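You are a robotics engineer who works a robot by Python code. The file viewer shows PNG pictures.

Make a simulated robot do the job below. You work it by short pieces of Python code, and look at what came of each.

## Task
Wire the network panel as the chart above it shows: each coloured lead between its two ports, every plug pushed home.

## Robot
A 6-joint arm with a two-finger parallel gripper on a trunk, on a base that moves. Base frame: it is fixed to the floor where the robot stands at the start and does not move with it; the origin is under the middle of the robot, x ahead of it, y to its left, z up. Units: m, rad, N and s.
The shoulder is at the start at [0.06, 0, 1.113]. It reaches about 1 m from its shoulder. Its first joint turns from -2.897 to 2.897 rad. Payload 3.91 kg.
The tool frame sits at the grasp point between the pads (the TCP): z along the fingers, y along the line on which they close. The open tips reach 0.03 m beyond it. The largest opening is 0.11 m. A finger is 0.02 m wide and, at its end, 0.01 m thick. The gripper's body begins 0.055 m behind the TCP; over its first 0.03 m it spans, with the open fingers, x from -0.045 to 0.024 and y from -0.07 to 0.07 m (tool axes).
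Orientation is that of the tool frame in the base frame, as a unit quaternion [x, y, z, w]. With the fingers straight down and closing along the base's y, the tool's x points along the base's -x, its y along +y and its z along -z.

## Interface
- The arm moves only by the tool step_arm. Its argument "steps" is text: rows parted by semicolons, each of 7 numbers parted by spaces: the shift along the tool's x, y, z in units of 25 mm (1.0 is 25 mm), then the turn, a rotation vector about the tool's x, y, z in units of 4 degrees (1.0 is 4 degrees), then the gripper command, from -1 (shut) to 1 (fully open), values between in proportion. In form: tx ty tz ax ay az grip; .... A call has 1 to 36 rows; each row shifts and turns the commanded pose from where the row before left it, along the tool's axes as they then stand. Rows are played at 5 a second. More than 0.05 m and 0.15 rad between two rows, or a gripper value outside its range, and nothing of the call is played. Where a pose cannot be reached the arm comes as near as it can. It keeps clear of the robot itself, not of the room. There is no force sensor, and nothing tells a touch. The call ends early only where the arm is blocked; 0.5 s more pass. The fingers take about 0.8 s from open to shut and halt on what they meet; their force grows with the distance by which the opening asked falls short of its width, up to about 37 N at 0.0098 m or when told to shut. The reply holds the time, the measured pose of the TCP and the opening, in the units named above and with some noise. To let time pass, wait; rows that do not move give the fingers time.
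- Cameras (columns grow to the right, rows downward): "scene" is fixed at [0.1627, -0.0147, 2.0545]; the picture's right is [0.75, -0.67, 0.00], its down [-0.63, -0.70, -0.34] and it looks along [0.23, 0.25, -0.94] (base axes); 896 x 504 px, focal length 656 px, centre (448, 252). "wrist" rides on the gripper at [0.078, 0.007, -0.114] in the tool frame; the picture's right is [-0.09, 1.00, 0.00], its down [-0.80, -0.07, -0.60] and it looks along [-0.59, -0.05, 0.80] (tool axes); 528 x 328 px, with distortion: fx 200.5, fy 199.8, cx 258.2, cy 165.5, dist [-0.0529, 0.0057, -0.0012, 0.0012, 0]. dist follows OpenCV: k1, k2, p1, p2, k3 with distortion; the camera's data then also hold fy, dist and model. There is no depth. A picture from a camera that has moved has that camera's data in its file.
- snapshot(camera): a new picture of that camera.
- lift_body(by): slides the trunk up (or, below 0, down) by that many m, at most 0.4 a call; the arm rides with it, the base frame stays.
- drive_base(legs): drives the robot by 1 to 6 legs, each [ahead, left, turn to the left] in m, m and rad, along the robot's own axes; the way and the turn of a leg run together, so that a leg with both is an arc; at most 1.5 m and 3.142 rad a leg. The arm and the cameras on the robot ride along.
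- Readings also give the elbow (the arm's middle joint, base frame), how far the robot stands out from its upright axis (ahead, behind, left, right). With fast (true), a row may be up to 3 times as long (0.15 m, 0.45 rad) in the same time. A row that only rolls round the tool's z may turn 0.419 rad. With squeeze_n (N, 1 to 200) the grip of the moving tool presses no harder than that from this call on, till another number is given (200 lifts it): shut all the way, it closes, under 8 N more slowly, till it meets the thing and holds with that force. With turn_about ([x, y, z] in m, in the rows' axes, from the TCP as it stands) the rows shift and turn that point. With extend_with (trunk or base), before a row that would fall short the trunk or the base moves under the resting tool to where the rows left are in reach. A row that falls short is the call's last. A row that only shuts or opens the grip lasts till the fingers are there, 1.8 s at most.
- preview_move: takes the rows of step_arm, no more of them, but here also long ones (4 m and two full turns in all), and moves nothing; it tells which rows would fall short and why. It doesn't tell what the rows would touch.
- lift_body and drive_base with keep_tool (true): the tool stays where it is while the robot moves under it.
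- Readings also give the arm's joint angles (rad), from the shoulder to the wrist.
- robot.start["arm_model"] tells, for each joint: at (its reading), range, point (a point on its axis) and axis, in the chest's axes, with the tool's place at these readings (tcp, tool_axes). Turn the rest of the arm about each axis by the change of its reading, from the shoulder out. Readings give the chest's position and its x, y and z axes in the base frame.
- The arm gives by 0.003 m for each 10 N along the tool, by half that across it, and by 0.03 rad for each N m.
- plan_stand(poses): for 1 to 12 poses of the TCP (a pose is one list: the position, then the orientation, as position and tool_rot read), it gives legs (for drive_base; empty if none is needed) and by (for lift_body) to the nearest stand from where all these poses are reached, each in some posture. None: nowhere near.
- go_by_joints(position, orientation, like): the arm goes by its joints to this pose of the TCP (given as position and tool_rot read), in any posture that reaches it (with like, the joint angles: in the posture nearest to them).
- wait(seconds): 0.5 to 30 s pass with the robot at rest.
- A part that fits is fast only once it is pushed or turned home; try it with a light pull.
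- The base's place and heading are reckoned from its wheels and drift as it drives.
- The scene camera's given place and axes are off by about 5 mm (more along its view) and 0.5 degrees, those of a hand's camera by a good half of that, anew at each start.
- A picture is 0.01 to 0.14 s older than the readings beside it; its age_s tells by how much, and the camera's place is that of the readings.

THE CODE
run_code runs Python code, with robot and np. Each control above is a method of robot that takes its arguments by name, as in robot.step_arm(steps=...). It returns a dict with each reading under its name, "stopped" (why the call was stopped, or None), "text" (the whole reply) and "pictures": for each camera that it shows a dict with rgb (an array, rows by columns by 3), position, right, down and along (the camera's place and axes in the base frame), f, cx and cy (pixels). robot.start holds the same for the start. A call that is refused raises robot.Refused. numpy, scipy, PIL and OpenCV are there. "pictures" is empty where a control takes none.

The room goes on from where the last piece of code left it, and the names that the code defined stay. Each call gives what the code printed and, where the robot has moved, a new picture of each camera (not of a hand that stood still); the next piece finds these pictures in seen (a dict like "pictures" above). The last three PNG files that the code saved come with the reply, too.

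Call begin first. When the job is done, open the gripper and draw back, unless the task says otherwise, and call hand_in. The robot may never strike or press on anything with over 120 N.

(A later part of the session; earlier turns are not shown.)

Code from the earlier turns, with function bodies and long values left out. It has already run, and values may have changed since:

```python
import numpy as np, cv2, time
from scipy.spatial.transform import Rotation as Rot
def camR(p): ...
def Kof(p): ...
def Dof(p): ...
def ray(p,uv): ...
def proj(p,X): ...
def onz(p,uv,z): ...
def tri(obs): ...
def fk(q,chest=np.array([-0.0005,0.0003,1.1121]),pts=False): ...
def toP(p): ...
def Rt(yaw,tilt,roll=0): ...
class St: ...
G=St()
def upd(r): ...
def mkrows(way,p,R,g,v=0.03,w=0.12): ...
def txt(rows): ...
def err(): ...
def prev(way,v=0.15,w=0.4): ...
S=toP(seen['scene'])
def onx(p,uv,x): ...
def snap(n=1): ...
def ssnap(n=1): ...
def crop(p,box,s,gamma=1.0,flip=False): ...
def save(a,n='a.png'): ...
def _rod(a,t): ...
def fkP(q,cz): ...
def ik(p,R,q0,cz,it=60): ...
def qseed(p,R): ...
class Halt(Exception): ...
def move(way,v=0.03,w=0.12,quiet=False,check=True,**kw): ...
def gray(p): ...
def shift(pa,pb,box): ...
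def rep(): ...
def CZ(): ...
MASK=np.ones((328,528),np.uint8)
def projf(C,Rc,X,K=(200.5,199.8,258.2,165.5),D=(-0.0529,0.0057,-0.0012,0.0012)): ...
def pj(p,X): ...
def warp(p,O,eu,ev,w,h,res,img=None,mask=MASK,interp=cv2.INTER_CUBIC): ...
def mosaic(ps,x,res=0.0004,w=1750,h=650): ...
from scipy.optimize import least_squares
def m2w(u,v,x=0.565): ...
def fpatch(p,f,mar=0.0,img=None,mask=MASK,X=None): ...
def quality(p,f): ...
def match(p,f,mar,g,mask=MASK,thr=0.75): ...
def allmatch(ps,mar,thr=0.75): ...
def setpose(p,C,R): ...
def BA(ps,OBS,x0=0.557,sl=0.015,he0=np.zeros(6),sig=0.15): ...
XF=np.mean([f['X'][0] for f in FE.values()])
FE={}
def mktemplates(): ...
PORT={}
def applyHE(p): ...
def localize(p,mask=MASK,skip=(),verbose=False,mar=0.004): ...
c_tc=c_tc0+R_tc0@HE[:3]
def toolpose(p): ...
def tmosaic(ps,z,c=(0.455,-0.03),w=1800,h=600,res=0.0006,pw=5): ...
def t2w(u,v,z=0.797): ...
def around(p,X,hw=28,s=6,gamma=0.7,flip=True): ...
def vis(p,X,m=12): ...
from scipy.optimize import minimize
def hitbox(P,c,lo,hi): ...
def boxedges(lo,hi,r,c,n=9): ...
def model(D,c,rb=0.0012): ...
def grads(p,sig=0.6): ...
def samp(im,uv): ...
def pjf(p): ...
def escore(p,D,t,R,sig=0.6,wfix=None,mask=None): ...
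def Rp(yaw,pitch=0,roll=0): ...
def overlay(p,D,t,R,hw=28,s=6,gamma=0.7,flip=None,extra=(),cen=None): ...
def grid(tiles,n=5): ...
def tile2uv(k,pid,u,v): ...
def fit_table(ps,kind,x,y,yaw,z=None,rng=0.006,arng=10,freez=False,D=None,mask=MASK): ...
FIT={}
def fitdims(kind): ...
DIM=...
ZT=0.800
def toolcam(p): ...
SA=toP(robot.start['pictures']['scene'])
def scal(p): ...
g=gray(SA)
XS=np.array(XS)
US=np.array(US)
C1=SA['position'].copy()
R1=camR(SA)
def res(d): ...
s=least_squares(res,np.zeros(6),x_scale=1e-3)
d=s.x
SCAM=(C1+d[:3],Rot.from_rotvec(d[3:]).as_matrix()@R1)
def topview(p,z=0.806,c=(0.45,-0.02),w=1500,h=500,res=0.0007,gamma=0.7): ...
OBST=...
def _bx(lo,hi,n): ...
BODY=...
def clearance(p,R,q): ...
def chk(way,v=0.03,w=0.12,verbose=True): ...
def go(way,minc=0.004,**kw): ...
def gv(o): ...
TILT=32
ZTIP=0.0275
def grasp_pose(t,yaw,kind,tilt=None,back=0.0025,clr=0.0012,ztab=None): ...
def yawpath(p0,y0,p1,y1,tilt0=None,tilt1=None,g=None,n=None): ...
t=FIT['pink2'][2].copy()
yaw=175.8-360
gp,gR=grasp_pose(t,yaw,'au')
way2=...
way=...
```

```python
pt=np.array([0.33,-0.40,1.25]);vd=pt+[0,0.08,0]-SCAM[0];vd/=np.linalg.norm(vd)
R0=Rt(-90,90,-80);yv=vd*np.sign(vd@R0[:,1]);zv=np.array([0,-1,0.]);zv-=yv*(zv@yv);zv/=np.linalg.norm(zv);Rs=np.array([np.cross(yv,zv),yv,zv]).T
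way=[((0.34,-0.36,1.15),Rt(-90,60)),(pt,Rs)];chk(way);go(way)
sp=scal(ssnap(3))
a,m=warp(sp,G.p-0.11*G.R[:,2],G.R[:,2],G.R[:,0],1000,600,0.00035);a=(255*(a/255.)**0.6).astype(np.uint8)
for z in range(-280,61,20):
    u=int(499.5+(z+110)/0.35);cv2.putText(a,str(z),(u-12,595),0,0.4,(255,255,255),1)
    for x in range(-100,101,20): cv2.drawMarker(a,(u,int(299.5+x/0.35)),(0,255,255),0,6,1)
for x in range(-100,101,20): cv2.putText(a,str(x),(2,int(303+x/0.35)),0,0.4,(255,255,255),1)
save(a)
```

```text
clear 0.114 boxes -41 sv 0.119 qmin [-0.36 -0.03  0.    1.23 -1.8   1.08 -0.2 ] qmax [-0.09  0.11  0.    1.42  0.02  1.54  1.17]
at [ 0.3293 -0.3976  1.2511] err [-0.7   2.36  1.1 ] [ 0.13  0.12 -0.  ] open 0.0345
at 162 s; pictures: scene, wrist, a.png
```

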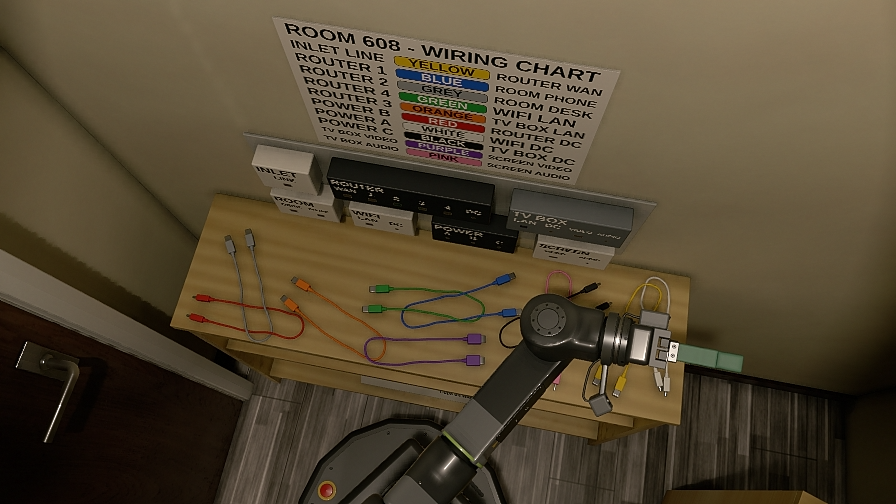

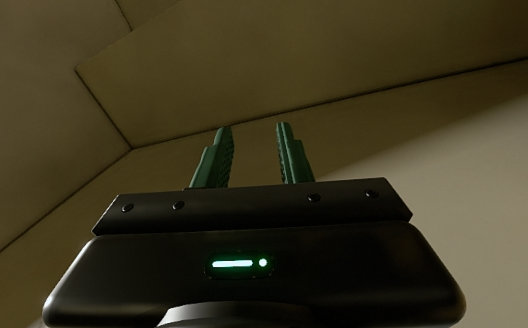

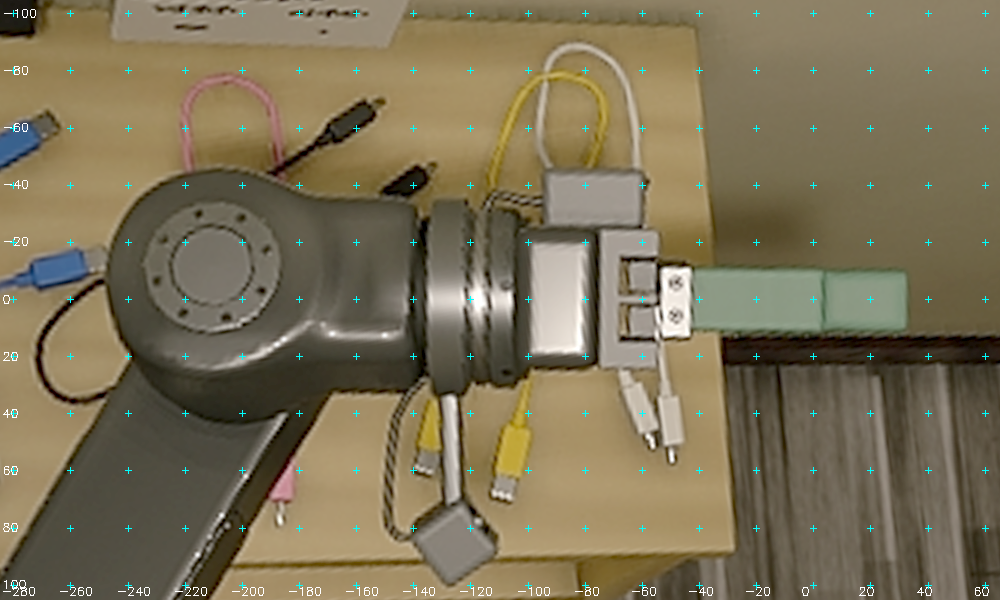

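```python
BODY=np.r_[_bx((-0.025,-0.07,-0.105),(0.025,0.07,-0.055),(2,9,2)),_bx((-0.046,-0.025,-0.095),(-0.046,0.025,-0.058),(1,5,2)),[[0.085,0.008,-0.125,0.022],[0,0,-0.125,0.036],[0,0,-0.16,0.04]]]
def clearance(p,R,q):
    _,_,P,A=fkP(q,CZ()); e=P[4]+A[4]*((P[5]-P[4])@A[4]); w=p-0.205*R[:,2]
    S=np.r_[np.c_[BODY[:,:3]@R.T+p,BODY[:,3]],[np.r_[w,0.055],np.r_[e,0.054],np.r_[P[3],0.09]],[np.r_[P[4]+(e-P[4])*s,0.055] for s in(0,.33,.66)],[np.r_[P[1]+(P[3]-P[1])*s,0.09] for s in(0.2,.5,.75)]]
    best=(1,'',0)
    for n,lo,hi in OBST:
        d=np.maximum(np.array(lo)-S[:,:3],S[:,:3]-np.array(hi));dist=np.linalg.norm(np.maximum(d,0),axis=1)+np.minimum(d.max(1),0)-S[:,3]
        i=dist.argmin()
        if dist[i]<best[0]: best=(dist[i],n,int(i-len(BODY)))
    return best
TILT=30
gp,gR=grasp_pose(t,yaw,'au')
way=[((0.34,-0.36,1.15),Rt(-90,60)),((0.36,-0.30,1.0),Rt(-90,20))]+yawpath((0.36,-0.30,1.0),-90,(0.36,-0.26,0.93),yaw,20,20)+[(gp+[0,0,0.03],gR)]
chk(way);go(way)
p=localize(snap(3),verbose=True)
t1,y1,s=fit_table([p],'au',t[0],t[1],yaw);print(t,t1,y1,s)
save(np.hstack([overlay(p,DIM['au'],t1,Rp(y1),40,7),crop(p,(215,60,295,140),7,0.7,True)]))
```

```text
clear 0.014 boxes 1 sv 0.125 qmin [-0.3   0.06  0.    1.23 -1.74  1.14  0.35] qmax [-0.12  0.42  0.    1.4  -0.12  1.94  2.82]
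at [ 0.364  -0.2683  0.8623] err [-1.06 -1.12  2.28] [ 0.13 -0.48  0.05] open 0.0345
[ 0.3402 -0.2653  0.8055] [ 0.3387 -0.2649  0.8055] -184.7955701935477 0.33911698817193237
at 171 s; pictures: scene, wrist, a.png
```

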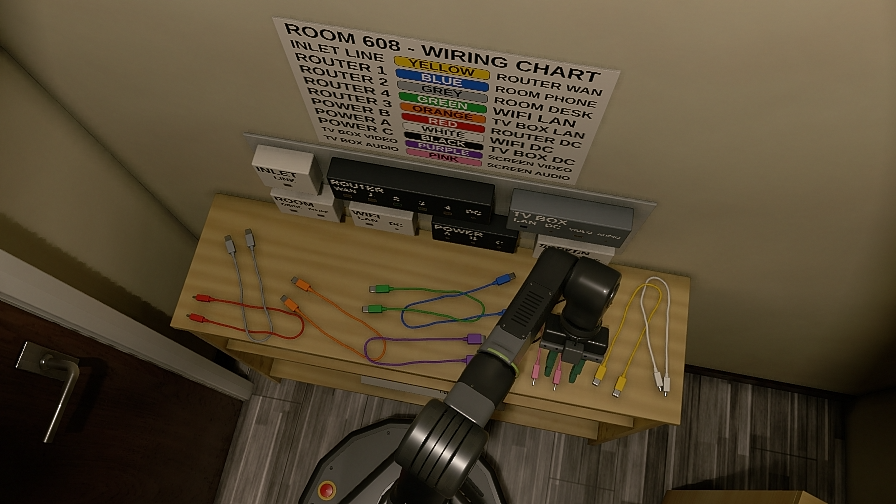

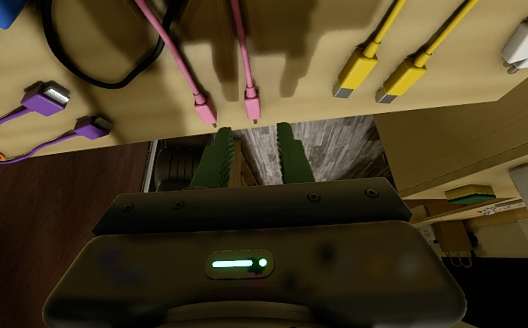

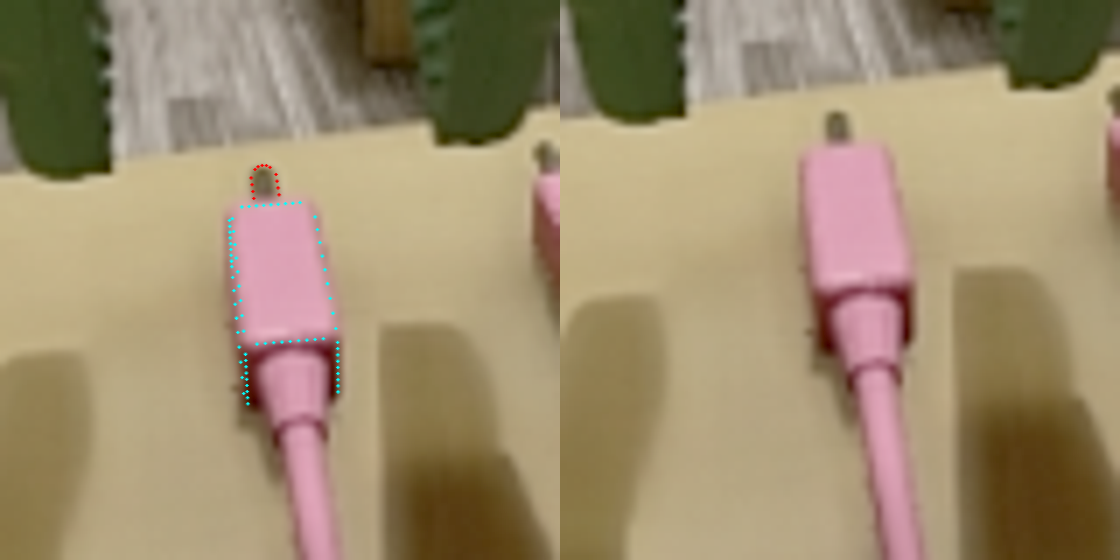

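```python
t1=np.array([0.3394,-0.2650,0.8058])
gp,gR=grasp_pose(t1,y1,'au',ztab=ZT,clr=0.003)
go([(gp+[0,0,0.01],gR),(gp,gR)],v=0.01)
p=snap(3);applyHE(p)
t2,y2,s=fit_table([p],'au',t1[0],t1[1],y1,z=0.8058,rng=0.003);print(t2,y2,s)
tp,tR=toolpose(p);print('corner',tp+tR@[0.01,0,ZTIP],'plug in tool',tR.T@(t2-tp))
save(np.hstack([overlay(p,DIM['au'],t2,Rp(y2),40,7),crop(p,(215,90,295,170),7,0.7,True)]))
```

```text
at [ 0.3649 -0.2663  0.8306] err [ 0.66  0.79 -1.22] [ 0.2  -0.57  0.1 ] open 0.0349
[ 0.338  -0.2652  0.8058] -184.9588627789033 0.334592037425744
corner [ 0.359  -0.2666  0.8026] plug in tool [-0.0099  0.0003  0.0351]
at 172 s; pictures: scene, wrist, a.png
```

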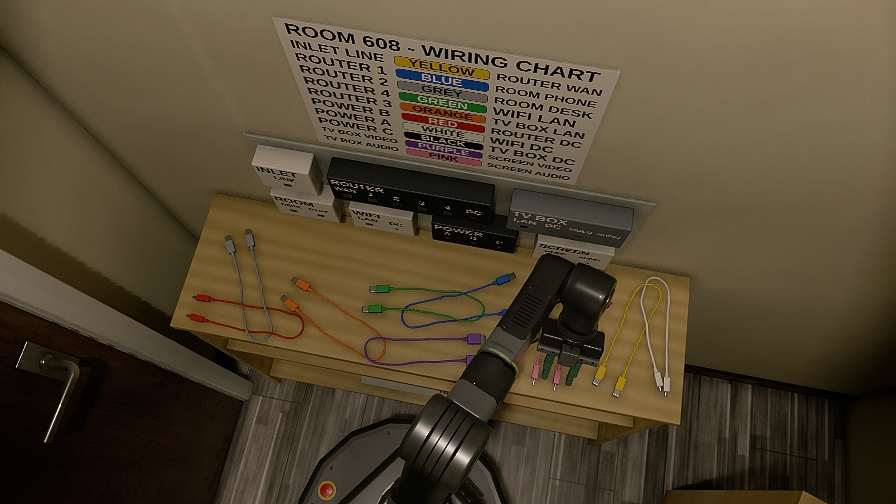

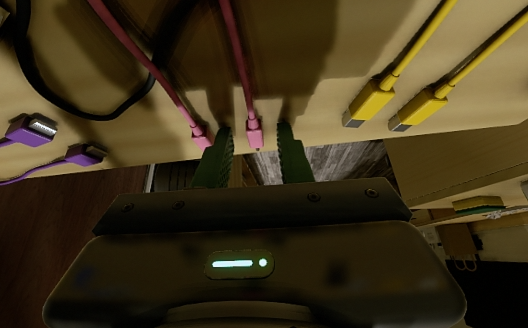

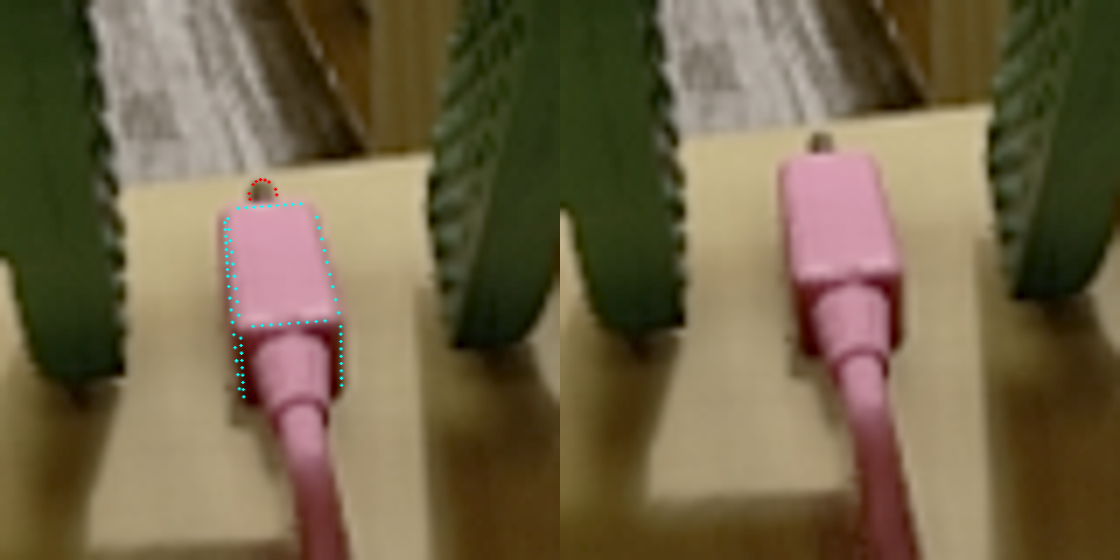

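```python
DIM['au']=[.026,.012,.012,.014,.0035,.0035,1]
move([(G.cp+[-0.0005,0,-0.0012],G.cR)])
pa=applyHE(snap(3))
move([(G.cp,G.cR,gv(0.018)),(G.cp,G.cR,-1),(G.cp,G.cR),(G.cp,G.cR)])
pb=applyHE(snap(3))
move([(G.cp+[0.005,0,0.03],G.cR)],v=0.01)
pc=applyHE(snap(3))
print(pa['tp'],pb['tp'],G.open)
save(np.hstack([crop(q,(225,100,285,165),8,0.7,True) for q in(pa,pb,pc)]))
```

```text
at [ 0.3648 -0.2662  0.8306] err [ 1.08  0.84 -0.02] [ 0.11 -0.51  0.16] open 0.0348
at [ 0.3643 -0.2664  0.8305] err [ 0.6   0.7  -0.12] [-0.09 -0.31  0.1 ] open 0.0109
at [ 0.3686 -0.2648  0.861 ] err [-0.13  2.26  0.38] [-0.09 -0.31  0.1 ] open 0.0109
[ 0.3647 -0.2662  0.8306] [ 0.3643 -0.2664  0.8305] 0.0109
at 177 s; pictures: scene, wrist, a.png
```

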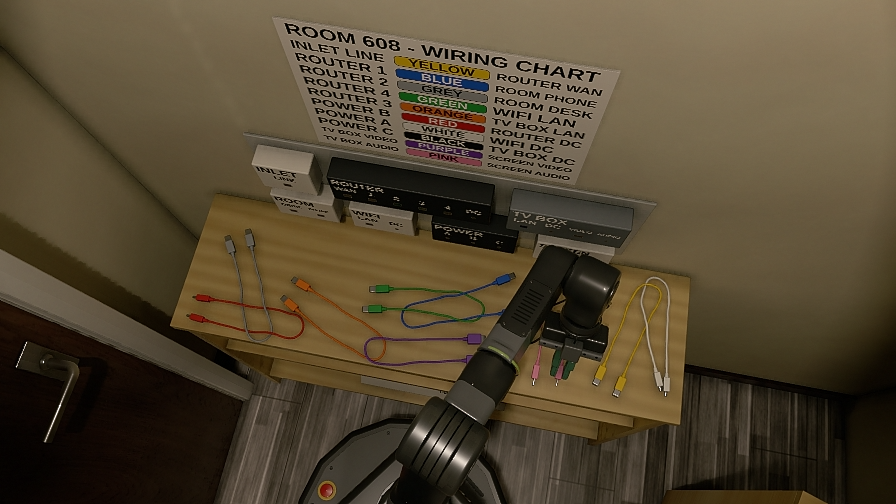

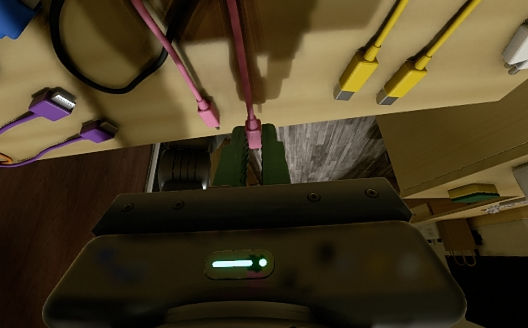

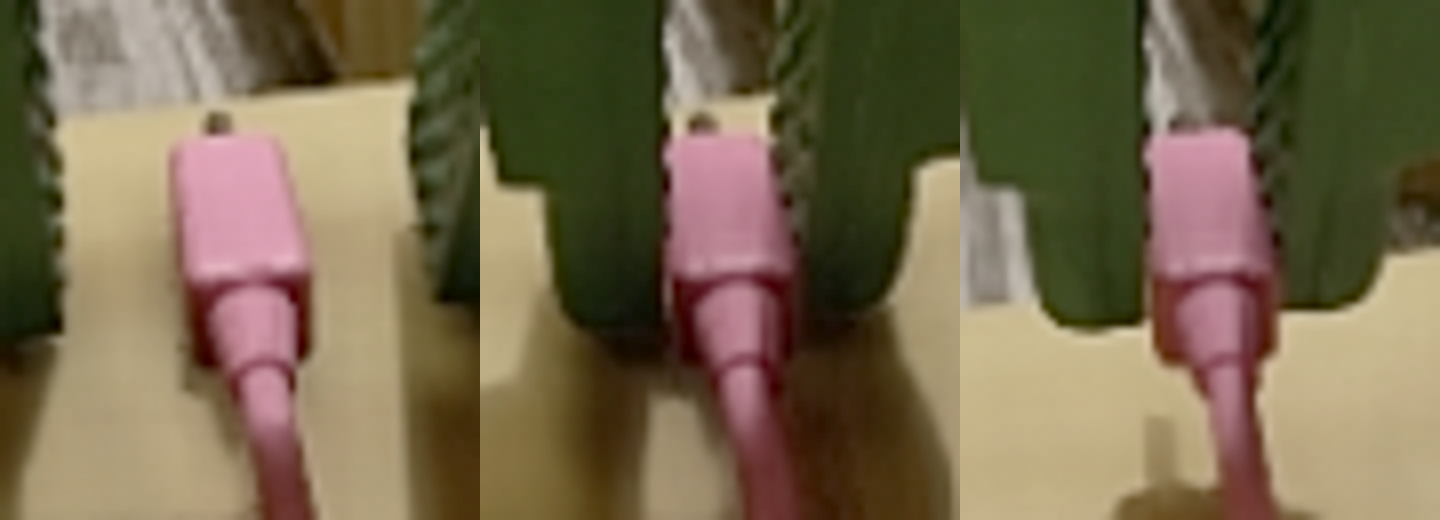

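```python
MASKC=np.ones((328,528),np.uint8)
cv2.fillPoly(MASKC,[np.array([(0,328),(38,310),(86,228),(103,198),(118,190),(205,185),(216,146),(226,122),(248,118),(280,117),(290,142),(299,180),(392,174),(413,190),(417,218),(470,300),(528,328)],np.int32)],0)
MASKC[:3]=0;MASKC[:,:3]=0;MASKC[:,-3:]=0
BOXES=[(77,323,249),(403,1093,251),(1173,1666,252),(76,371,548),(451,746,549),(839,1231,549),(1325,1668,550)]
EDG=[]
for u0,u1,v in BOXES:
    for u in np.linspace(u0+25,u1-25,int((u1-u0)/45)): EDG.append(dict(X=m2w(u,v,XF),n=np.array([0,0,-1.]),t=np.array([0,-1.,0])))
    for u,s in((u0,1),(u1,-1)):
        for dv in(25,60,95): EDG.append(dict(X=m2w(u,v-dv,XF),n=np.array([0,s,0.]),t=np.array([0,0,1.])))
def medge(p,e,g,mask):
    uv=pj(p,e['X'])
    if not(8<uv[0]<520 and 8<uv[1]<320) or np.linalg.norm(e['X']-p['position'])>0.33: return None
    a,m=warp(p,e['X']+e.get('off',0)*e['n'],e['t'],e['n'],25,17,0.0004,g,mask)
    if not m.all(): return None
    d=(a[2:]-a[:-2]);pr=d.mean(1);i=np.abs(pr).argmax()
    if i<2 or i>len(pr)-3 or abs(pr[i])<5 or d[i].std()>0.25*abs(pr[i]): return None
    sg=np.sign(pr[i]);pr=pr*sg;di=0.5*(pr[i-1]-pr[i+1])/(pr[i-1]-2*pr[i]+pr[i+1])
    return e.get('off',0)+(i+di-7)*0.0004,sg
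def learn_edges(p,mask):
    g=gray(p);n=0
    for e in EDG:
        e.pop('off',None);e.pop('sg',None);r=medge(p,e,g,mask)
        if r: e['off'],e['sg']=r;n+=1
    return n
PLUGGED={}
def localize(p,mask=None,verbose=False,mar=0.004,edges=False,skip=()):
    mask=(MASKC if p['open']<0.024 else MASK) if mask is None else mask
    applyHE(p); C1=p['position'].copy();R1=camR(p);g=gray(p);p['nloc']=0;p['nedge']=0
    for it in range(2):
        ob=[(k,f['X'],r[0]) for k,f in FE.items() if k not in PLUGGED and k not in skip for r in [match(p,f,mar if it==0 else 0.002,g,mask,0.82)] if r]
        eo=[]
        if edges and (it==1 or len(ob)<2):
            for e in EDG:
                if 'off' in e:
                    r=medge(p,e,g,mask)
                    if r and r[1]==e['sg']:
                        X=e['X']+e['off']*e['n'];u0=pj(p,X);tt=pj(p,X+e['t']*1e-3)-u0;tt/=np.linalg.norm(tt)
                        eo.append((X,pj(p,e['X']+r[0]*e['n']),tt[::-1]*[1,-1]))
        if len(ob)*2+len(eo)<4: return p
        X=np.array([o[1] for o in ob]).reshape(-1,3);UV=np.array([o[2] for o in ob]).reshape(-1,2)
        XE,UE,NE=[np.array([o[i] for o in eo]).reshape(-1,3 if i==0 else 2) for i in range(3)]
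        def res(d):
            C=C1+d[:3];R=Rot.from_rotvec(d[3:]).as_matrix()@R1
            r=(projf(C,R,X)-UV)/0.1;r=r/np.sqrt(np.sqrt(1+(r**2).sum(1,keepdims=True)/4))
            r2=((projf(C,R,XE)-UE)*NE).sum(1)/0.15;r2=r2/np.sqrt(np.sqrt(1+r2**2/2))
            return np.r_[r.ravel(),r2,d/[.0008,.0008,.0008,.003,.003,.003]]
        s=least_squares(res,np.zeros(6),x_scale=1e-3,method='lm');d=s.x
        setpose(p,C1+d[:3],Rot.from_rotvec(d[3:]).as_matrix()@R1)
    p['nloc']=len(ob);p['nedge']=len(eo);p['rms']=float(np.sqrt(np.mean(s.fun[:-6]**2)));p['cov']=np.linalg.inv(s.jac.T@s.jac);p['used']=[o[0] for o in ob]
    if verbose: print('loc',len(ob),len(eo),'rms %.2f'%p['rms'],np.round(d[:3]*1000,2),np.round(np.degrees(d[3:]),2))
    return p
H=St()
def Rh(pitch,yaw=0,roll=0): return Rt(0,H.tilt).T@Rp(yaw,pitch,roll)
def fit_hand(p,t0,pitch0,sr=0.5,st=1.5,sp=3.0,sig=0.5):
    tc=toolcam(p);D=H.D;ray_=(t0-c_tc)/np.linalg.norm(t0-c_tc);ey=np.array([0,1.,0]);e2=np.cross(ey,ray_);e2/=np.linalg.norm(e2)
    piv=np.array([-0.014,0,0.002])
    def mk(v):
        R=Rh(pitch0+v[3]*2);return t0+Rh(pitch0)@piv-R@piv+(v[0]*ray_+v[1]*ey+v[2]*e2)*1e-3,R
    w=model(D,Rh(pitch0).T@(c_tc-t0))[2]
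    def f(v,sg):
        t,R=mk(v);return -escore(tc,D,t,R,sg)+0.002*((v[0]/sr)**2+(v[1]/1.5)**2+(v[2]/st)**2+(v[3]*2/sp)**2)
    v=np.zeros(4)
    for sg,st_ in((0.8,0.7),(sig,0.3)):
        s=minimize(f,v,args=(sg,),method='Nelder-Mead',options=dict(initial_simplex=np.r_[[v],v+st_*np.eye(4)],xatol=0.02,fatol=1e-5));v=s.x
    t,R=mk(v);return t,pitch0+v[3]*2,-s.fun,v
def hand_tile(p,t,pitch,s=8): return overlay(toolcam(p),H.D,t,Rh(pitch),28,s)
H.kind='au';H.D=DIM['au'];H.tilt=TILT
ts=[]
for q in(p,pa):
    t2,y2,s=fit_table([q],'au',t1[0],t1[1],y1,rng=0.002);tp,tR=toolpose(q);print(t2,y2,s,tR.T@(t2-tp))
tp,tR=toolpose(pb);t0=tR.T@(t2-tp);print(t0,np.degrees(np.arccos(-tR[2,2])))
tiles=[]
for q in(pb,pc):
    r=fit_hand(q,t0,0);print(r);tiles.append(hand_tile(q,r[0],r[1]))
H.t,H.pitch=r[0],r[1]
def tool_for(ts,Rs=np.eye(3)):
    R=Rs@Rh(H.pitch).T;return ts-R@H.t,R
def port_pose(port,gap): return tool_for(PORT[port]-[H.D[3]+gap,0,0])
fp,fR=port_pose('SAUD',0.04)
way=[((0.38,-0.27,0.93),Rt(y1,25))]+yawpath((0.38,-0.27,0.93),y1,(0.44,-0.28,0.96),-60,25,25)+yawpath((0.44,-0.28,0.96),-60,fp,0,25,30)+[(fp,fR)]
chk(way);go(way,v=0.02)
p=localize(snap(3),verbose=True);print(p['used'],learn_edges(p,MASKC))
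r=fit_hand(p,H.t,H.pitch);print(r);tiles.append(hand_tile(p,r[0],r[1]))
save(grid(tiles))
```

```text
[ 0.3386 -0.2656  0.806 ] -184.53734886531703 0.3330643111951914 [-0.0094  0.0006  0.0347]
[ 0.3386 -0.2655  0.806 ] -184.7495124949646 0.3412762174023751 [-0.0094  0.0006  0.0346]
[-0.0099  0.0011  0.0338] 29.703392521131835
(array([-0.0092,  0.0002,  0.0343]), np.float64(-0.056533235485746236), np.float64(0.3198683499748852), array([ 0.0956, -0.9185,  0.7667, -0.0283]))
(array([-0.0094,  0.    ,  0.0342]), np.float64(0.4882130223690749), np.float64(0.3453876406481161), array([ 0.1825, -1.0638,  0.758 ,  0.2441]))
clear 0.011 boxes 1 sv 0.125 qmin [-0.4   0.15  0.    1.14 -0.44  1.1  -0.54] qmax [-0.16  0.41  0.    1.39  0.26  2.02  2.82]
Traceback (most recent call last):
  File "code32", line 82, in <module>
    chk(way);go(way,v=0.02)
             ~~^^^^^^^^^^^^
  File "code26", line 27, in go
    return move(way,**kw)
  File "code9", line 9, in move
    if 'every row is in reach' not in pv: raise Halt('preview: '+pv)
                                          ^^^^^^^^^^^^^^^^^^^^^^^^^^
Halt: preview: would fall short: row 4 (row 4: joint 5 at its end (1 is at the shoulder); short by 0.006 m and 0.0 rad; another posture of the arm reaches the last pose; with extend_with the robot looks for a place from which the rows are in reach)
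at 177 s; pictures: scene, wrist
```

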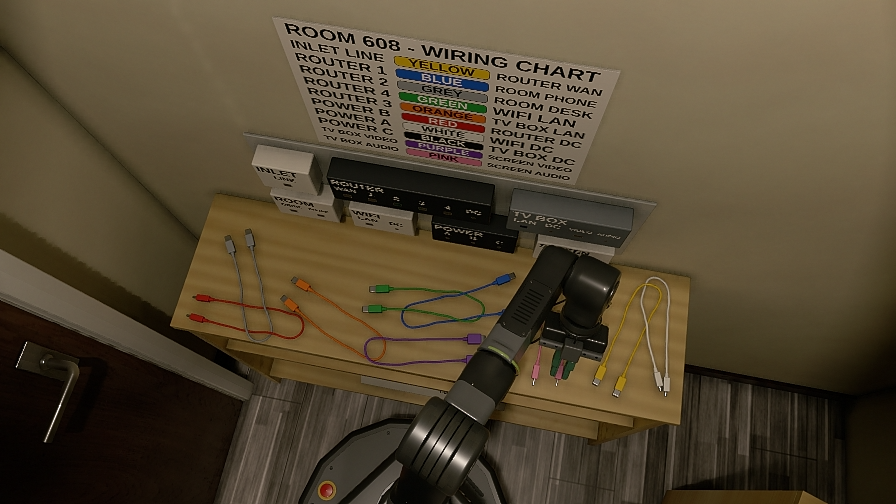

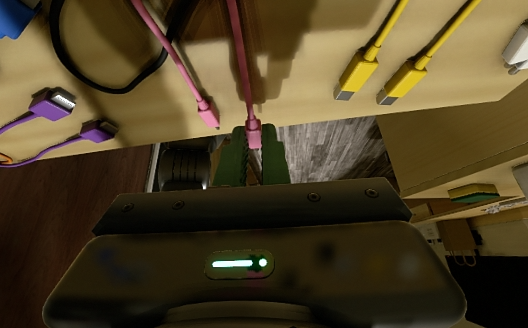

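```python
way=[((0.38,-0.27,0.92),Rt(y1,15))]+yawpath((0.38,-0.27,0.92),y1,(0.44,-0.28,0.96),-60,15,20)+yawpath((0.44,-0.28,0.96),-60,fp,0,20,30)+[(fp,fR)]
chk(way);go(way,v=0.02)
p=localize(snap(3),verbose=True);print(p['used'],learn_edges(p,MASKC))
r=fit_hand(p,H.t,H.pitch);print(r);tiles.append(hand_tile(p,r[0],r[1]))
save(grid(tiles))
```

```text
clear 0.021 boxes 1 sv 0.129 qmin [-0.36  0.17  0.    1.22 -0.32  1.12 -0.54] qmax [-0.16  0.39  0.    1.36  0.26  1.89  2.82]
at [ 0.4811 -0.2805  0.922 ] err [ 1.85  0.37 -0.17] [-0.13 -0.21 -0.28] open 0.0109
loc 6 0 rms 0.58 [-0.13  0.49 -0.55] [-0.03 -0.02 -0.06]
['PB', 'lPB', 'PC', 'lPC', 'SVID', 't13'] 13
(array([-0.0093, -0.0001,  0.0344]), np.float64(-0.3483642209992051), np.float64(0.25145105750865593), array([ 0.0844, -0.0733, -0.0447, -0.4183]))
at 184 s; pictures: scene, wrist, a.png
```

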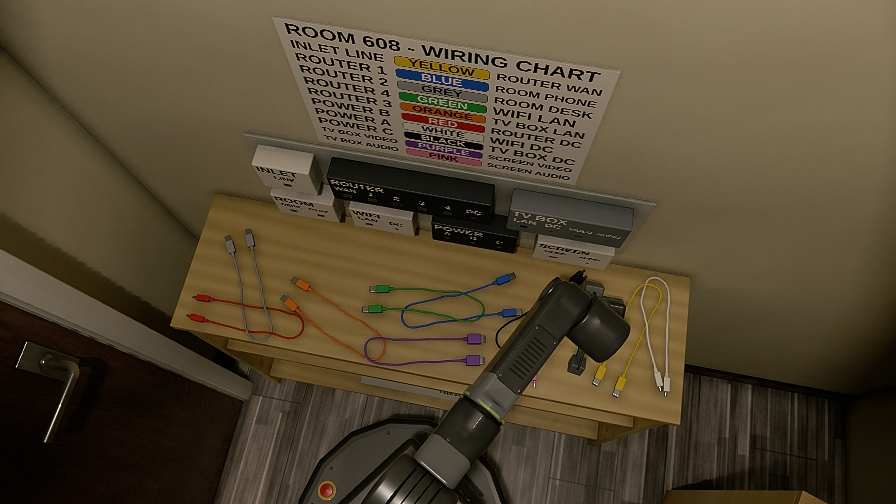

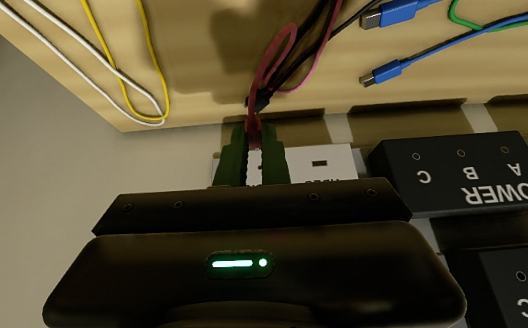

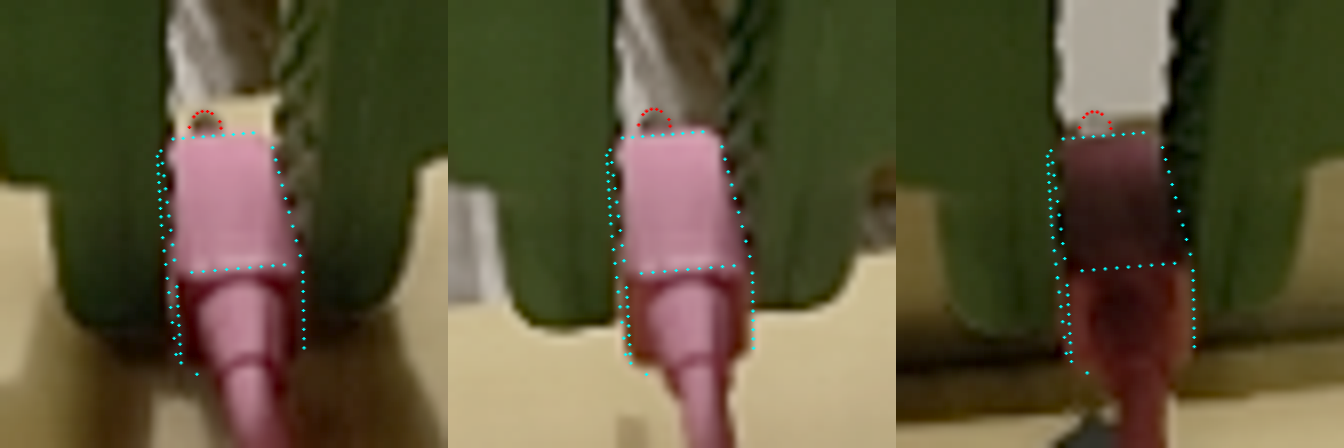

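```python
H.t=np.array([-0.0093,0.0001,0.0343]);H.pitch=0.0
def plug_err(p,port):
    tp,tR=toolpose(p);R=tR@Rh(H.pitch);tip=tp+tR@H.t+R[:,0]*H.D[3]
    e=tip-PORT[port];ang=Rot.from_matrix(R).as_rotvec()
    sd=np.full(3,np.nan)
    if p['nloc']+p['nedge']:
        r=tip-p['position'];J=np.c_[np.eye(3),-np.array([[0,-r[2],r[1]],[r[2],0,-r[0]],[-r[1],r[0],0]])];sd=np.sqrt(np.diag(J@p['cov']@J.T))
    return e,ang,sd
def portpts(port,n=24):
    D=H.D;w=D[4]/2+0.00035;h=D[5]/2+0.00035;a=np.arange(n)*2*np.pi/n
    if D[6]: y,z=w*np.cos(a),w*np.sin(a)
    else: k=np.maximum(np.abs(np.cos(a)),np.abs(np.sin(a)));y,z=w*np.cos(a)/k,h*np.sin(a)/k
    return PORT[port]+np.c_[0*a,y,z]
def ptile(p,port,s=8,hw=28):
    tp,tR=toolpose(p);t=tp+tR@H.t
    return overlay(p,H.D,t,tR@Rh(H.pitch),hw,s,extra=[(portpts(port),(255,255,0))],cen=t+[0.008,0,0])
def look(port,n=2,show=True,edges=True):
    p=localize(snap(n),edges=edges);e,a,sd=plug_err(p,port)
    if show: print('tip err',np.round(e*1000,2),'ang',np.round(np.degrees(a),1),'sd',np.round(sd*1000,2),'n',p['nloc'],p['nedge'],'rms %.1f'%p.get('rms',0))
    return p,e,a
def shift_tip(dp,rv=np.zeros(3),**kw):
    tip=G.cp+G.cR@(H.t+Rh(H.pitch)[:,0]*H.D[3]);dR=Rot.from_rotvec(rv).as_matrix()
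    move([(tip+dp+dR@(G.cp-tip),dR@G.cR)],quiet=True,check=False,**kw)
def servo(port,gap,tol=0.0003,it=6,off=(0,0),show=False,tolx=0.0012):
    tg=np.array([-gap,off[0],off[1]])
    for i in range(it):
        p,e,a=look(port,show=show);d=tg-e
        if p['nloc']*2+p['nedge']<4: print('not localized');return p,e,a
        if (abs(d[0])<tolx and np.abs(d[1:]).max()<tol and np.abs(a).max()<np.radians(0.7)) or i==it-1: break
        if abs(d[0])<tolx*0.6: d[0]=0
        shift_tip(d*[1,0.9,0.9],-a if np.abs(a).max()>np.radians(0.5) else np.zeros(3),v=0.008)
    print('servo',i,'tip err',np.round(e*1000,2),'ang',np.round(np.degrees(a),1),'sd',np.round(plug_err(p,port)[2]*1000,2),'n',p['nloc'],p['nedge'],'rms %.1f'%p.get('rms',0))
    return p,e,a
pA,e,a=servo('SAUD',0.025,tol=0.0006,show=True)
pB,e,a=servo('SAUD',0.012,tol=0.0004,show=True)
save(grid([ptile(pA,'SAUD',10),ptile(pB,'SAUD',10)]))
```

```text
tip err [-39.07   0.26  -1.04] ang [-0.1  0.1 -0.4] sd [0.36 0.11 0.23] n 6 13 rms 0.4
tip err [-25.69   0.55   0.93] ang [-0.1  0.  -0.4] sd [0.36 0.12 0.22] n 6 13 rms 0.7
tip err [-24.79   0.36   0.28] ang [-0.1  0.  -0.3] sd [0.35 0.12 0.22] n 6 13 rms 0.6
servo 2 tip err [-24.79   0.36   0.28] ang [-0.1  0.  -0.3] sd [0.35 0.12 0.22] n 6 13 rms 0.6
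tip err [-24.75   0.37   0.25] ang [-0.1  0.  -0.3] sd [0.36 0.12 0.22] n 6 12 rms 0.6
tip err [-12.48   0.29   1.3 ] ang [-0.2  0.1 -0.4] sd [0.35 0.13 0.22] n 5 11 rms 0.8
tip err [-12.16  -0.51  -0.06] ang [-0.1  0.  -0.4] sd [0.37 0.13 0.22] n 5 9 rms 0.8
tip err [-12.43   0.08   0.25] ang [-0.1  0.  -0.3] sd [0.37 0.13 0.22] n 5 10 rms 0.8
servo 3 tip err [-12.43   0.08   0.25] ang [-0.1  0.  -0.3] sd [0.37 0.13 0.22] n 5 10 rms 0.8
at 191 s; pictures: scene, wrist, a.png
```

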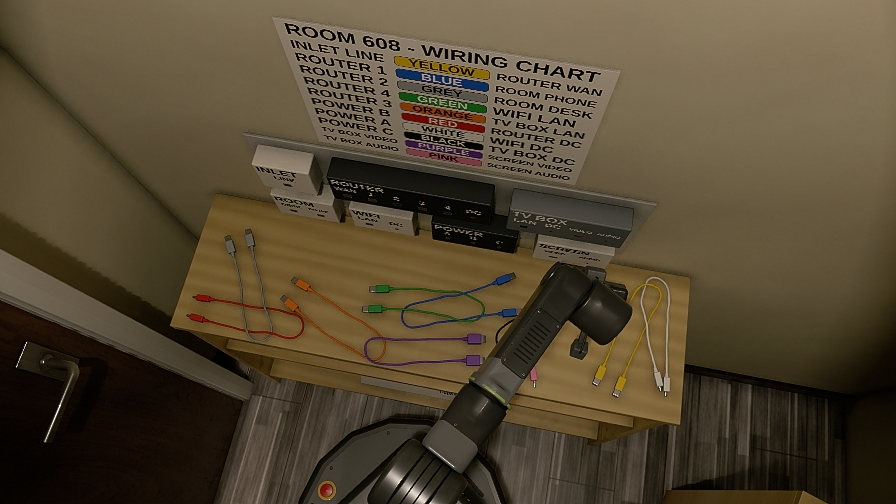

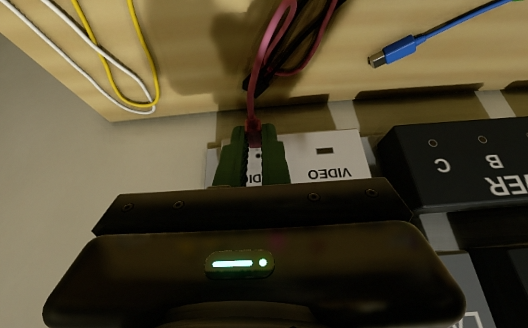

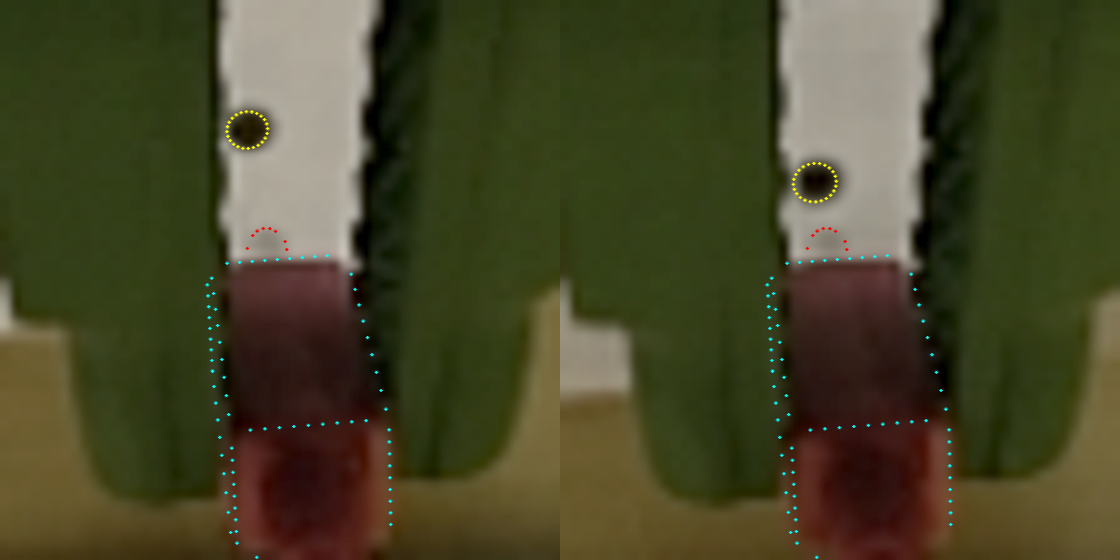

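```python
pA,e,a=servo('SAUD',0.002,tol=0.0003,it=8,tolx=0.0008)
def push(port,e0,step=0.001,n=8,maxlag=0.003,upto=None):
    c0=G.cp[0];out=[]
    for i in range(n):
        shift_tip(np.array([step,0,0]));p,e,a=look(port,show=False)
        lag=(G.cp[0]-c0)-(e[0]-e0[0]);print('  cmd %.1f'%((G.cp[0]-c0+e0[0])*1000),'tip',np.round(e*1000,2),'lag %.1f'%(lag*1000),'ang',np.round(np.degrees(a),1),'n',p['nloc'],p['nedge'],G.open)
        if lag>maxlag or (upto and e[0]>upto): break
    return p,e,c0-e0[0]
pB,e1,cx=push('SAUD',e,n=7)
save(grid([ptile(pA,'SAUD',10),ptile(pB,'SAUD',10)]))
```

```text
servo 7 tip err [-2.2  -0.41  0.07] ang [-0.2  0.1 -0.5] sd [0.37 0.14 0.23] n 5 9 rms 1.0
  cmd -1.2 tip [-0.29 -0.36  0.31] lag -0.9 ang [-0.1  0.1 -0.4] n 5 9 0.0109
  cmd -0.2 tip [ 1.52 -0.02  0.25] lag -1.7 ang [-0.1  0.3 -0.4] n 5 9 0.0109
  cmd 0.8 tip [ 1.17 -0.17  0.47] lag -0.4 ang [-0.3 -0.1 -0.6] n 5 9 0.0109
  cmd 1.8 tip [2.1  0.   0.35] lag -0.3 ang [-0.2  0.3 -0.6] n 5 9 0.0109
  cmd 2.8 tip [ 2.92 -0.05  0.39] lag -0.1 ang [-0.1  0.3 -0.5] n 5 9 0.0109
  cmd 3.8 tip [ 2.81 -0.18  0.52] lag 1.0 ang [-0.2  0.2 -0.5] n 5 9 0.0109
  cmd 4.8 tip [ 3.83 -0.19  0.5 ] lag 1.0 ang [-0.2  0.5 -0.5] n 4 10 0.0109
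at 206 s; pictures: scene, wrist, a.png
```

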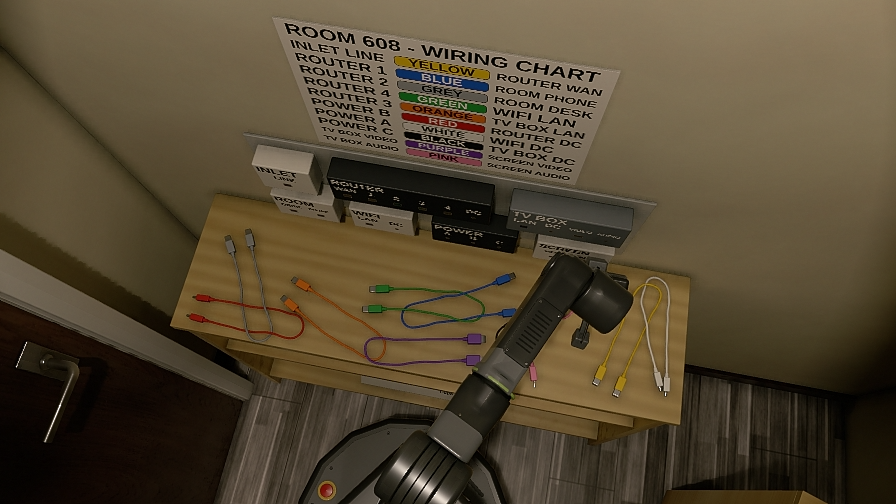

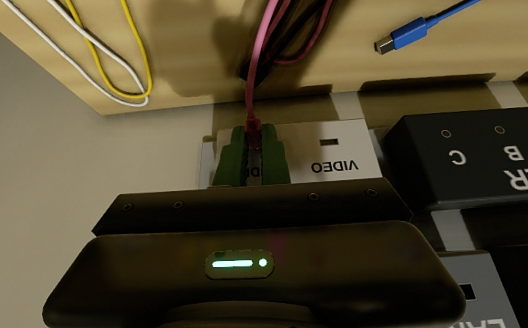

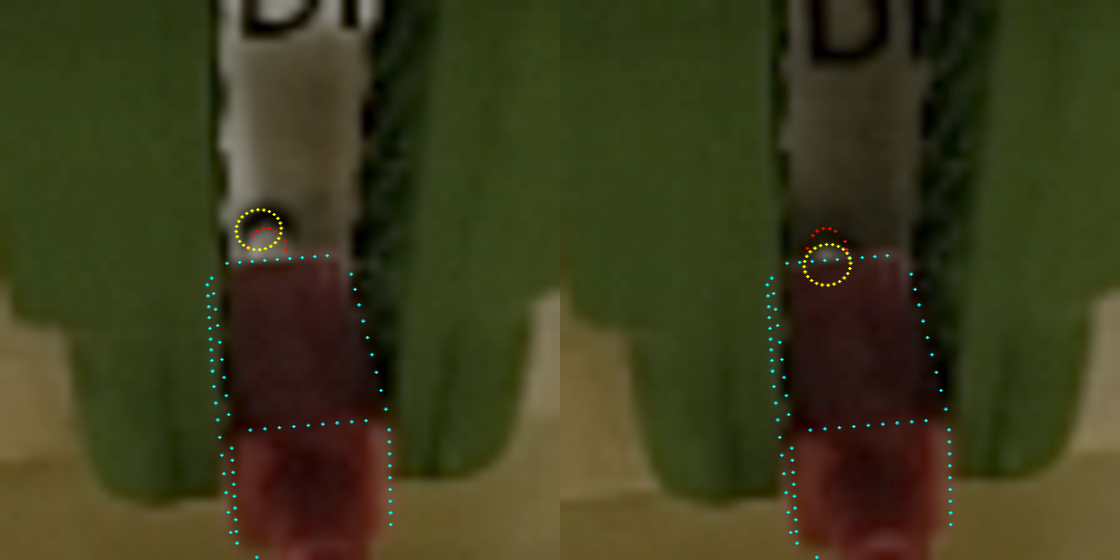

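```python
pC,e2,_=push('SAUD',e1,step=0.0015,n=10,maxlag=0.004)
r=fit_hand(pC,H.t,H.pitch,sr=1.5);print(r)
save(grid([ptile(pC,'SAUD',10),crop(pC,(225,100,281,156),10,0.5,True)]))
```

```text
cmd 5.3 tip [ 3.8  -0.21  0.49] lag 1.5 ang [-0.2  0.5 -0.5] n 4 9 0.0109
  cmd 6.8 tip [6.62 0.17 0.34] lag 0.2 ang [-0.2  0.3 -0.5] n 3 8 0.0109
  cmd 8.3 tip [7.17 0.1  0.04] lag 1.2 ang [-0.1  0.5 -0.4] n 3 9 0.0109
  cmd 9.8 tip [8.43 0.17 0.33] lag 1.4 ang [-0.1  0.5 -0.3] n 3 9 0.0109
  cmd 11.3 tip [9.01 0.02 0.25] lag 2.3 ang [-0.   0.7 -0.2] n 2 9 0.0109
  cmd 12.8 tip [10.95 -0.22  0.51] lag 1.9 ang [-0.   0.8 -0.2] n 2 9 0.0109
  cmd 14.3 tip [12.71 -0.19  0.18] lag 1.6 ang [ 0.   0.7 -0.3] n 2 7 0.0109
  cmd 15.8 tip [13.21 -0.15  0.18] lag 2.6 ang [-0.   0.9 -0.3] n 2 9 0.0109
  cmd 17.3 tip [13.59 -0.01 -0.03] lag 3.7 ang [ 0.   1.1 -0.2] n 2 8 0.0109
  cmd 18.8 tip [13.   -0.31  0.32] lag 5.8 ang [ 0.1  1.5 -0.2] n 2 9 0.0109
(array([-0.0095, -0.0004,  0.0345]), np.float64(-0.355004955996396), np.float64(0.22425630587762807), array([ 0.2097, -0.4467, -0.1841, -0.1775]))
at 215 s; pictures: scene, wrist, a.png
```

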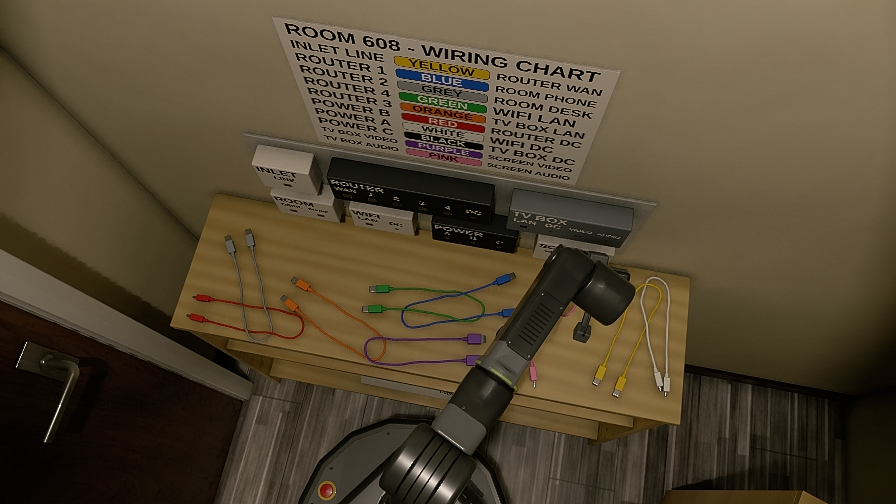

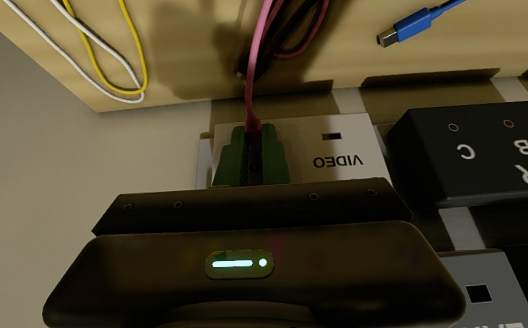

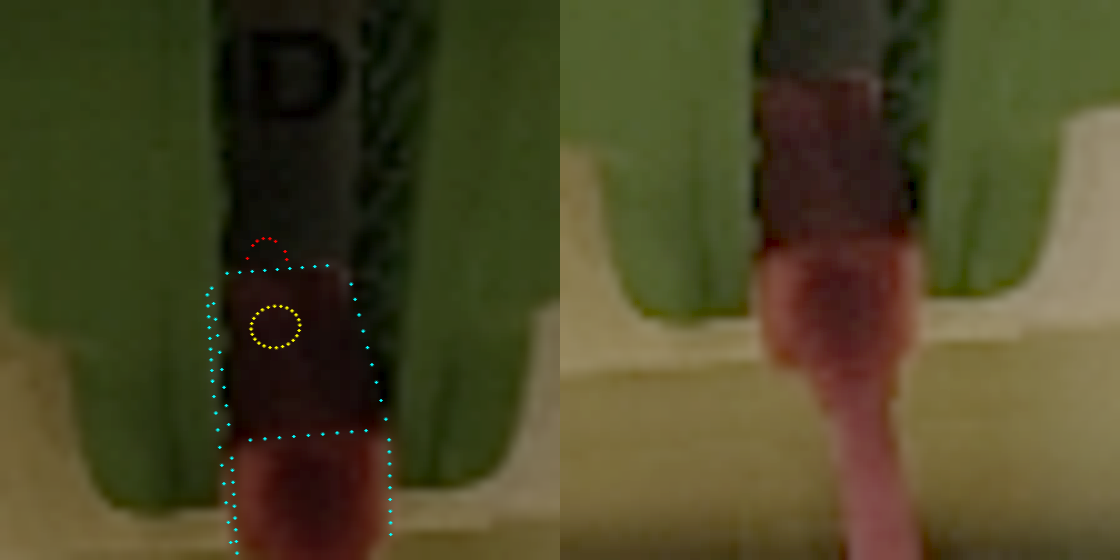

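```python
lag=5.8
for i in range(6):
    shift_tip(np.array([-0.0014,0,0]));p,e,a=look('SAUD',show=False);print('cmd %.1f'%(18.8-1.4*(i+1)),np.round(e*1000,2),np.round(np.degrees(a),1),p['nloc'],p['nedge'])
```

```text
cmd 17.4 [13.19 -0.11  0.23] [ 0.1  1.1 -0.2] 2 8
cmd 16.0 [13.   -0.45  0.34] [ 0.   0.8 -0.2] 2 9
cmd 14.6 [13.41 -0.14  0.07] [ 0.1  0.8 -0.2] 2 9
cmd 13.2 [13.4  -0.11  0.05] [ 0.   0.7 -0.3] 2 9
cmd 11.8 [13.64  0.05 -0.03] [-0.   0.5 -0.2] 2 9
cmd 10.4 [13.31 -0.17  0.22] [-0.2  0.1 -0.4] 2 8
at 221 s; pictures: scene, wrist
```

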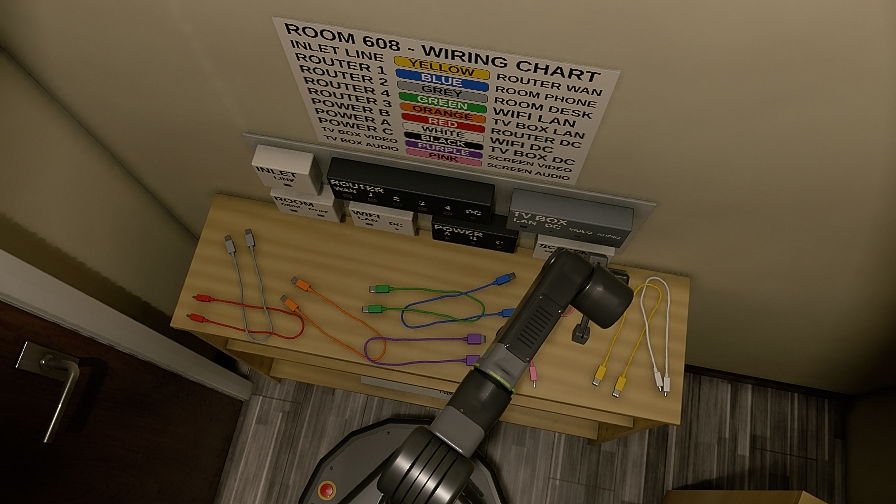

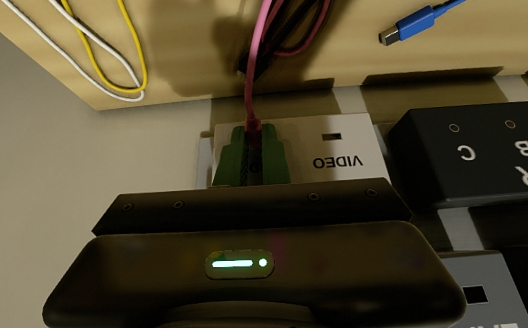

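```python
shift_tip(np.array([0.0085,0,0]),v=0.002);p,e,a=look('SAUD')
shift_tip(np.array([-0.0045,0,0]),v=0.002);p,e,a=look('SAUD')
def release(op=0.03,back=0.05):
    move([(G.cp,G.cR,gv(op))]+[(G.cp,G.cR)]*3,quiet=True,check=False)
    move([(G.cp-back*G.cR[:,2]+[-0.005,0,0],G.cR)],v=0.01,quiet=True)
release();PLUGGED['SAUD']='pink'
p1=localize(snap(3),verbose=True,mask=MASKC)
go([((0.50,-0.27,0.98),Rt(0,30)),((0.51,-0.31,0.96),Rt(-45,35),1.0)])
p2=localize(snap(3),verbose=True)
def seat_tile(p,port,kind,s=8,hw=28): return overlay(p,DIM[kind],PORT[port],np.eye(3),hw,s)
save(grid([seat_tile(p1,'SAUD','au'),seat_tile(p2,'SAUD','au'),around(p2,PORT['SAUD']-[0.008,0,0],28,8)]))
```

```text
tip err [13.06 -0.15  0.23] ang [ 0.   1.1 -0.2] sd [0.42 0.26 0.33] n 2 9 rms 1.3
tip err [13.07 -0.22  0.46] ang [-0.2  0.8 -0.4] sd [0.42 0.25 0.31] n 2 10 rms 1.1
loc 8 0 rms 0.68 [-0.53 -0.13  0.52] [ 0.03 -0.19 -0.03]
clock: 229.8
position: [0.5744, 0.0627, 0.9661]
tool_rot: [0.012, 0.957, 0.005, 0.289]
opening: 0.11
joint angles: [-0.311, 0.208, 0.0, 1.314, -0.192, 1.063, 0.382]
elbow: [0.0961, 0.0104, 1.1592]
joints allow a turn about the tool's z of: [2.443, -3.316]
trunk travel left (down, up): [-0.141, 0.399]
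robot x, y, heading: [-0.004, -0.0017, -0.006]
stands out: [0.6, 0.28, 0.28, 0.28]
chest position: [-0.0, -0.0001, 0.7251]
chest axes: [[1.0, -0.0003, 0.0003], [0.0003, 1.0, -0.0003], [-0.0003, 0.0003, 1.0]]
stopped in row 8: the arm was blocked; the commanded pose is now the measured one
Traceback (most recent call last):
  File "code38", line 9, in <module>
    go([((0.50,-0.27,0.98),Rt(0,30)),((0.51,-0.31,0.96),Rt(-45,35),1.0)])
    ~~^^^^^^^^^^^^^^^^^^^^^^^^^^^^^^^^^^^^^^^^^^^^^^^^^^^^^^^^^^^^^^^^^^^
  File "code26", line 27, in go
    return move(way,**kw)
  File "code9", line 14, in move
    print(r['text']); G.cp=G.p.copy();G.cR=G.R.copy(); raise Halt('stopped: %s err %s'%(r['stopped'],e))
                                                       ^^^^^^^^^^^^^^^^^^^^^^^^^^^^^^^^^^^^^^^^^^^^^^^^^
Halt: stopped: stopped in row 8: the arm was blocked; the commanded pose is now the measured one err [-11.8265  17.2718   6.1   ]
at 230 s; pictures: scene, wrist
```

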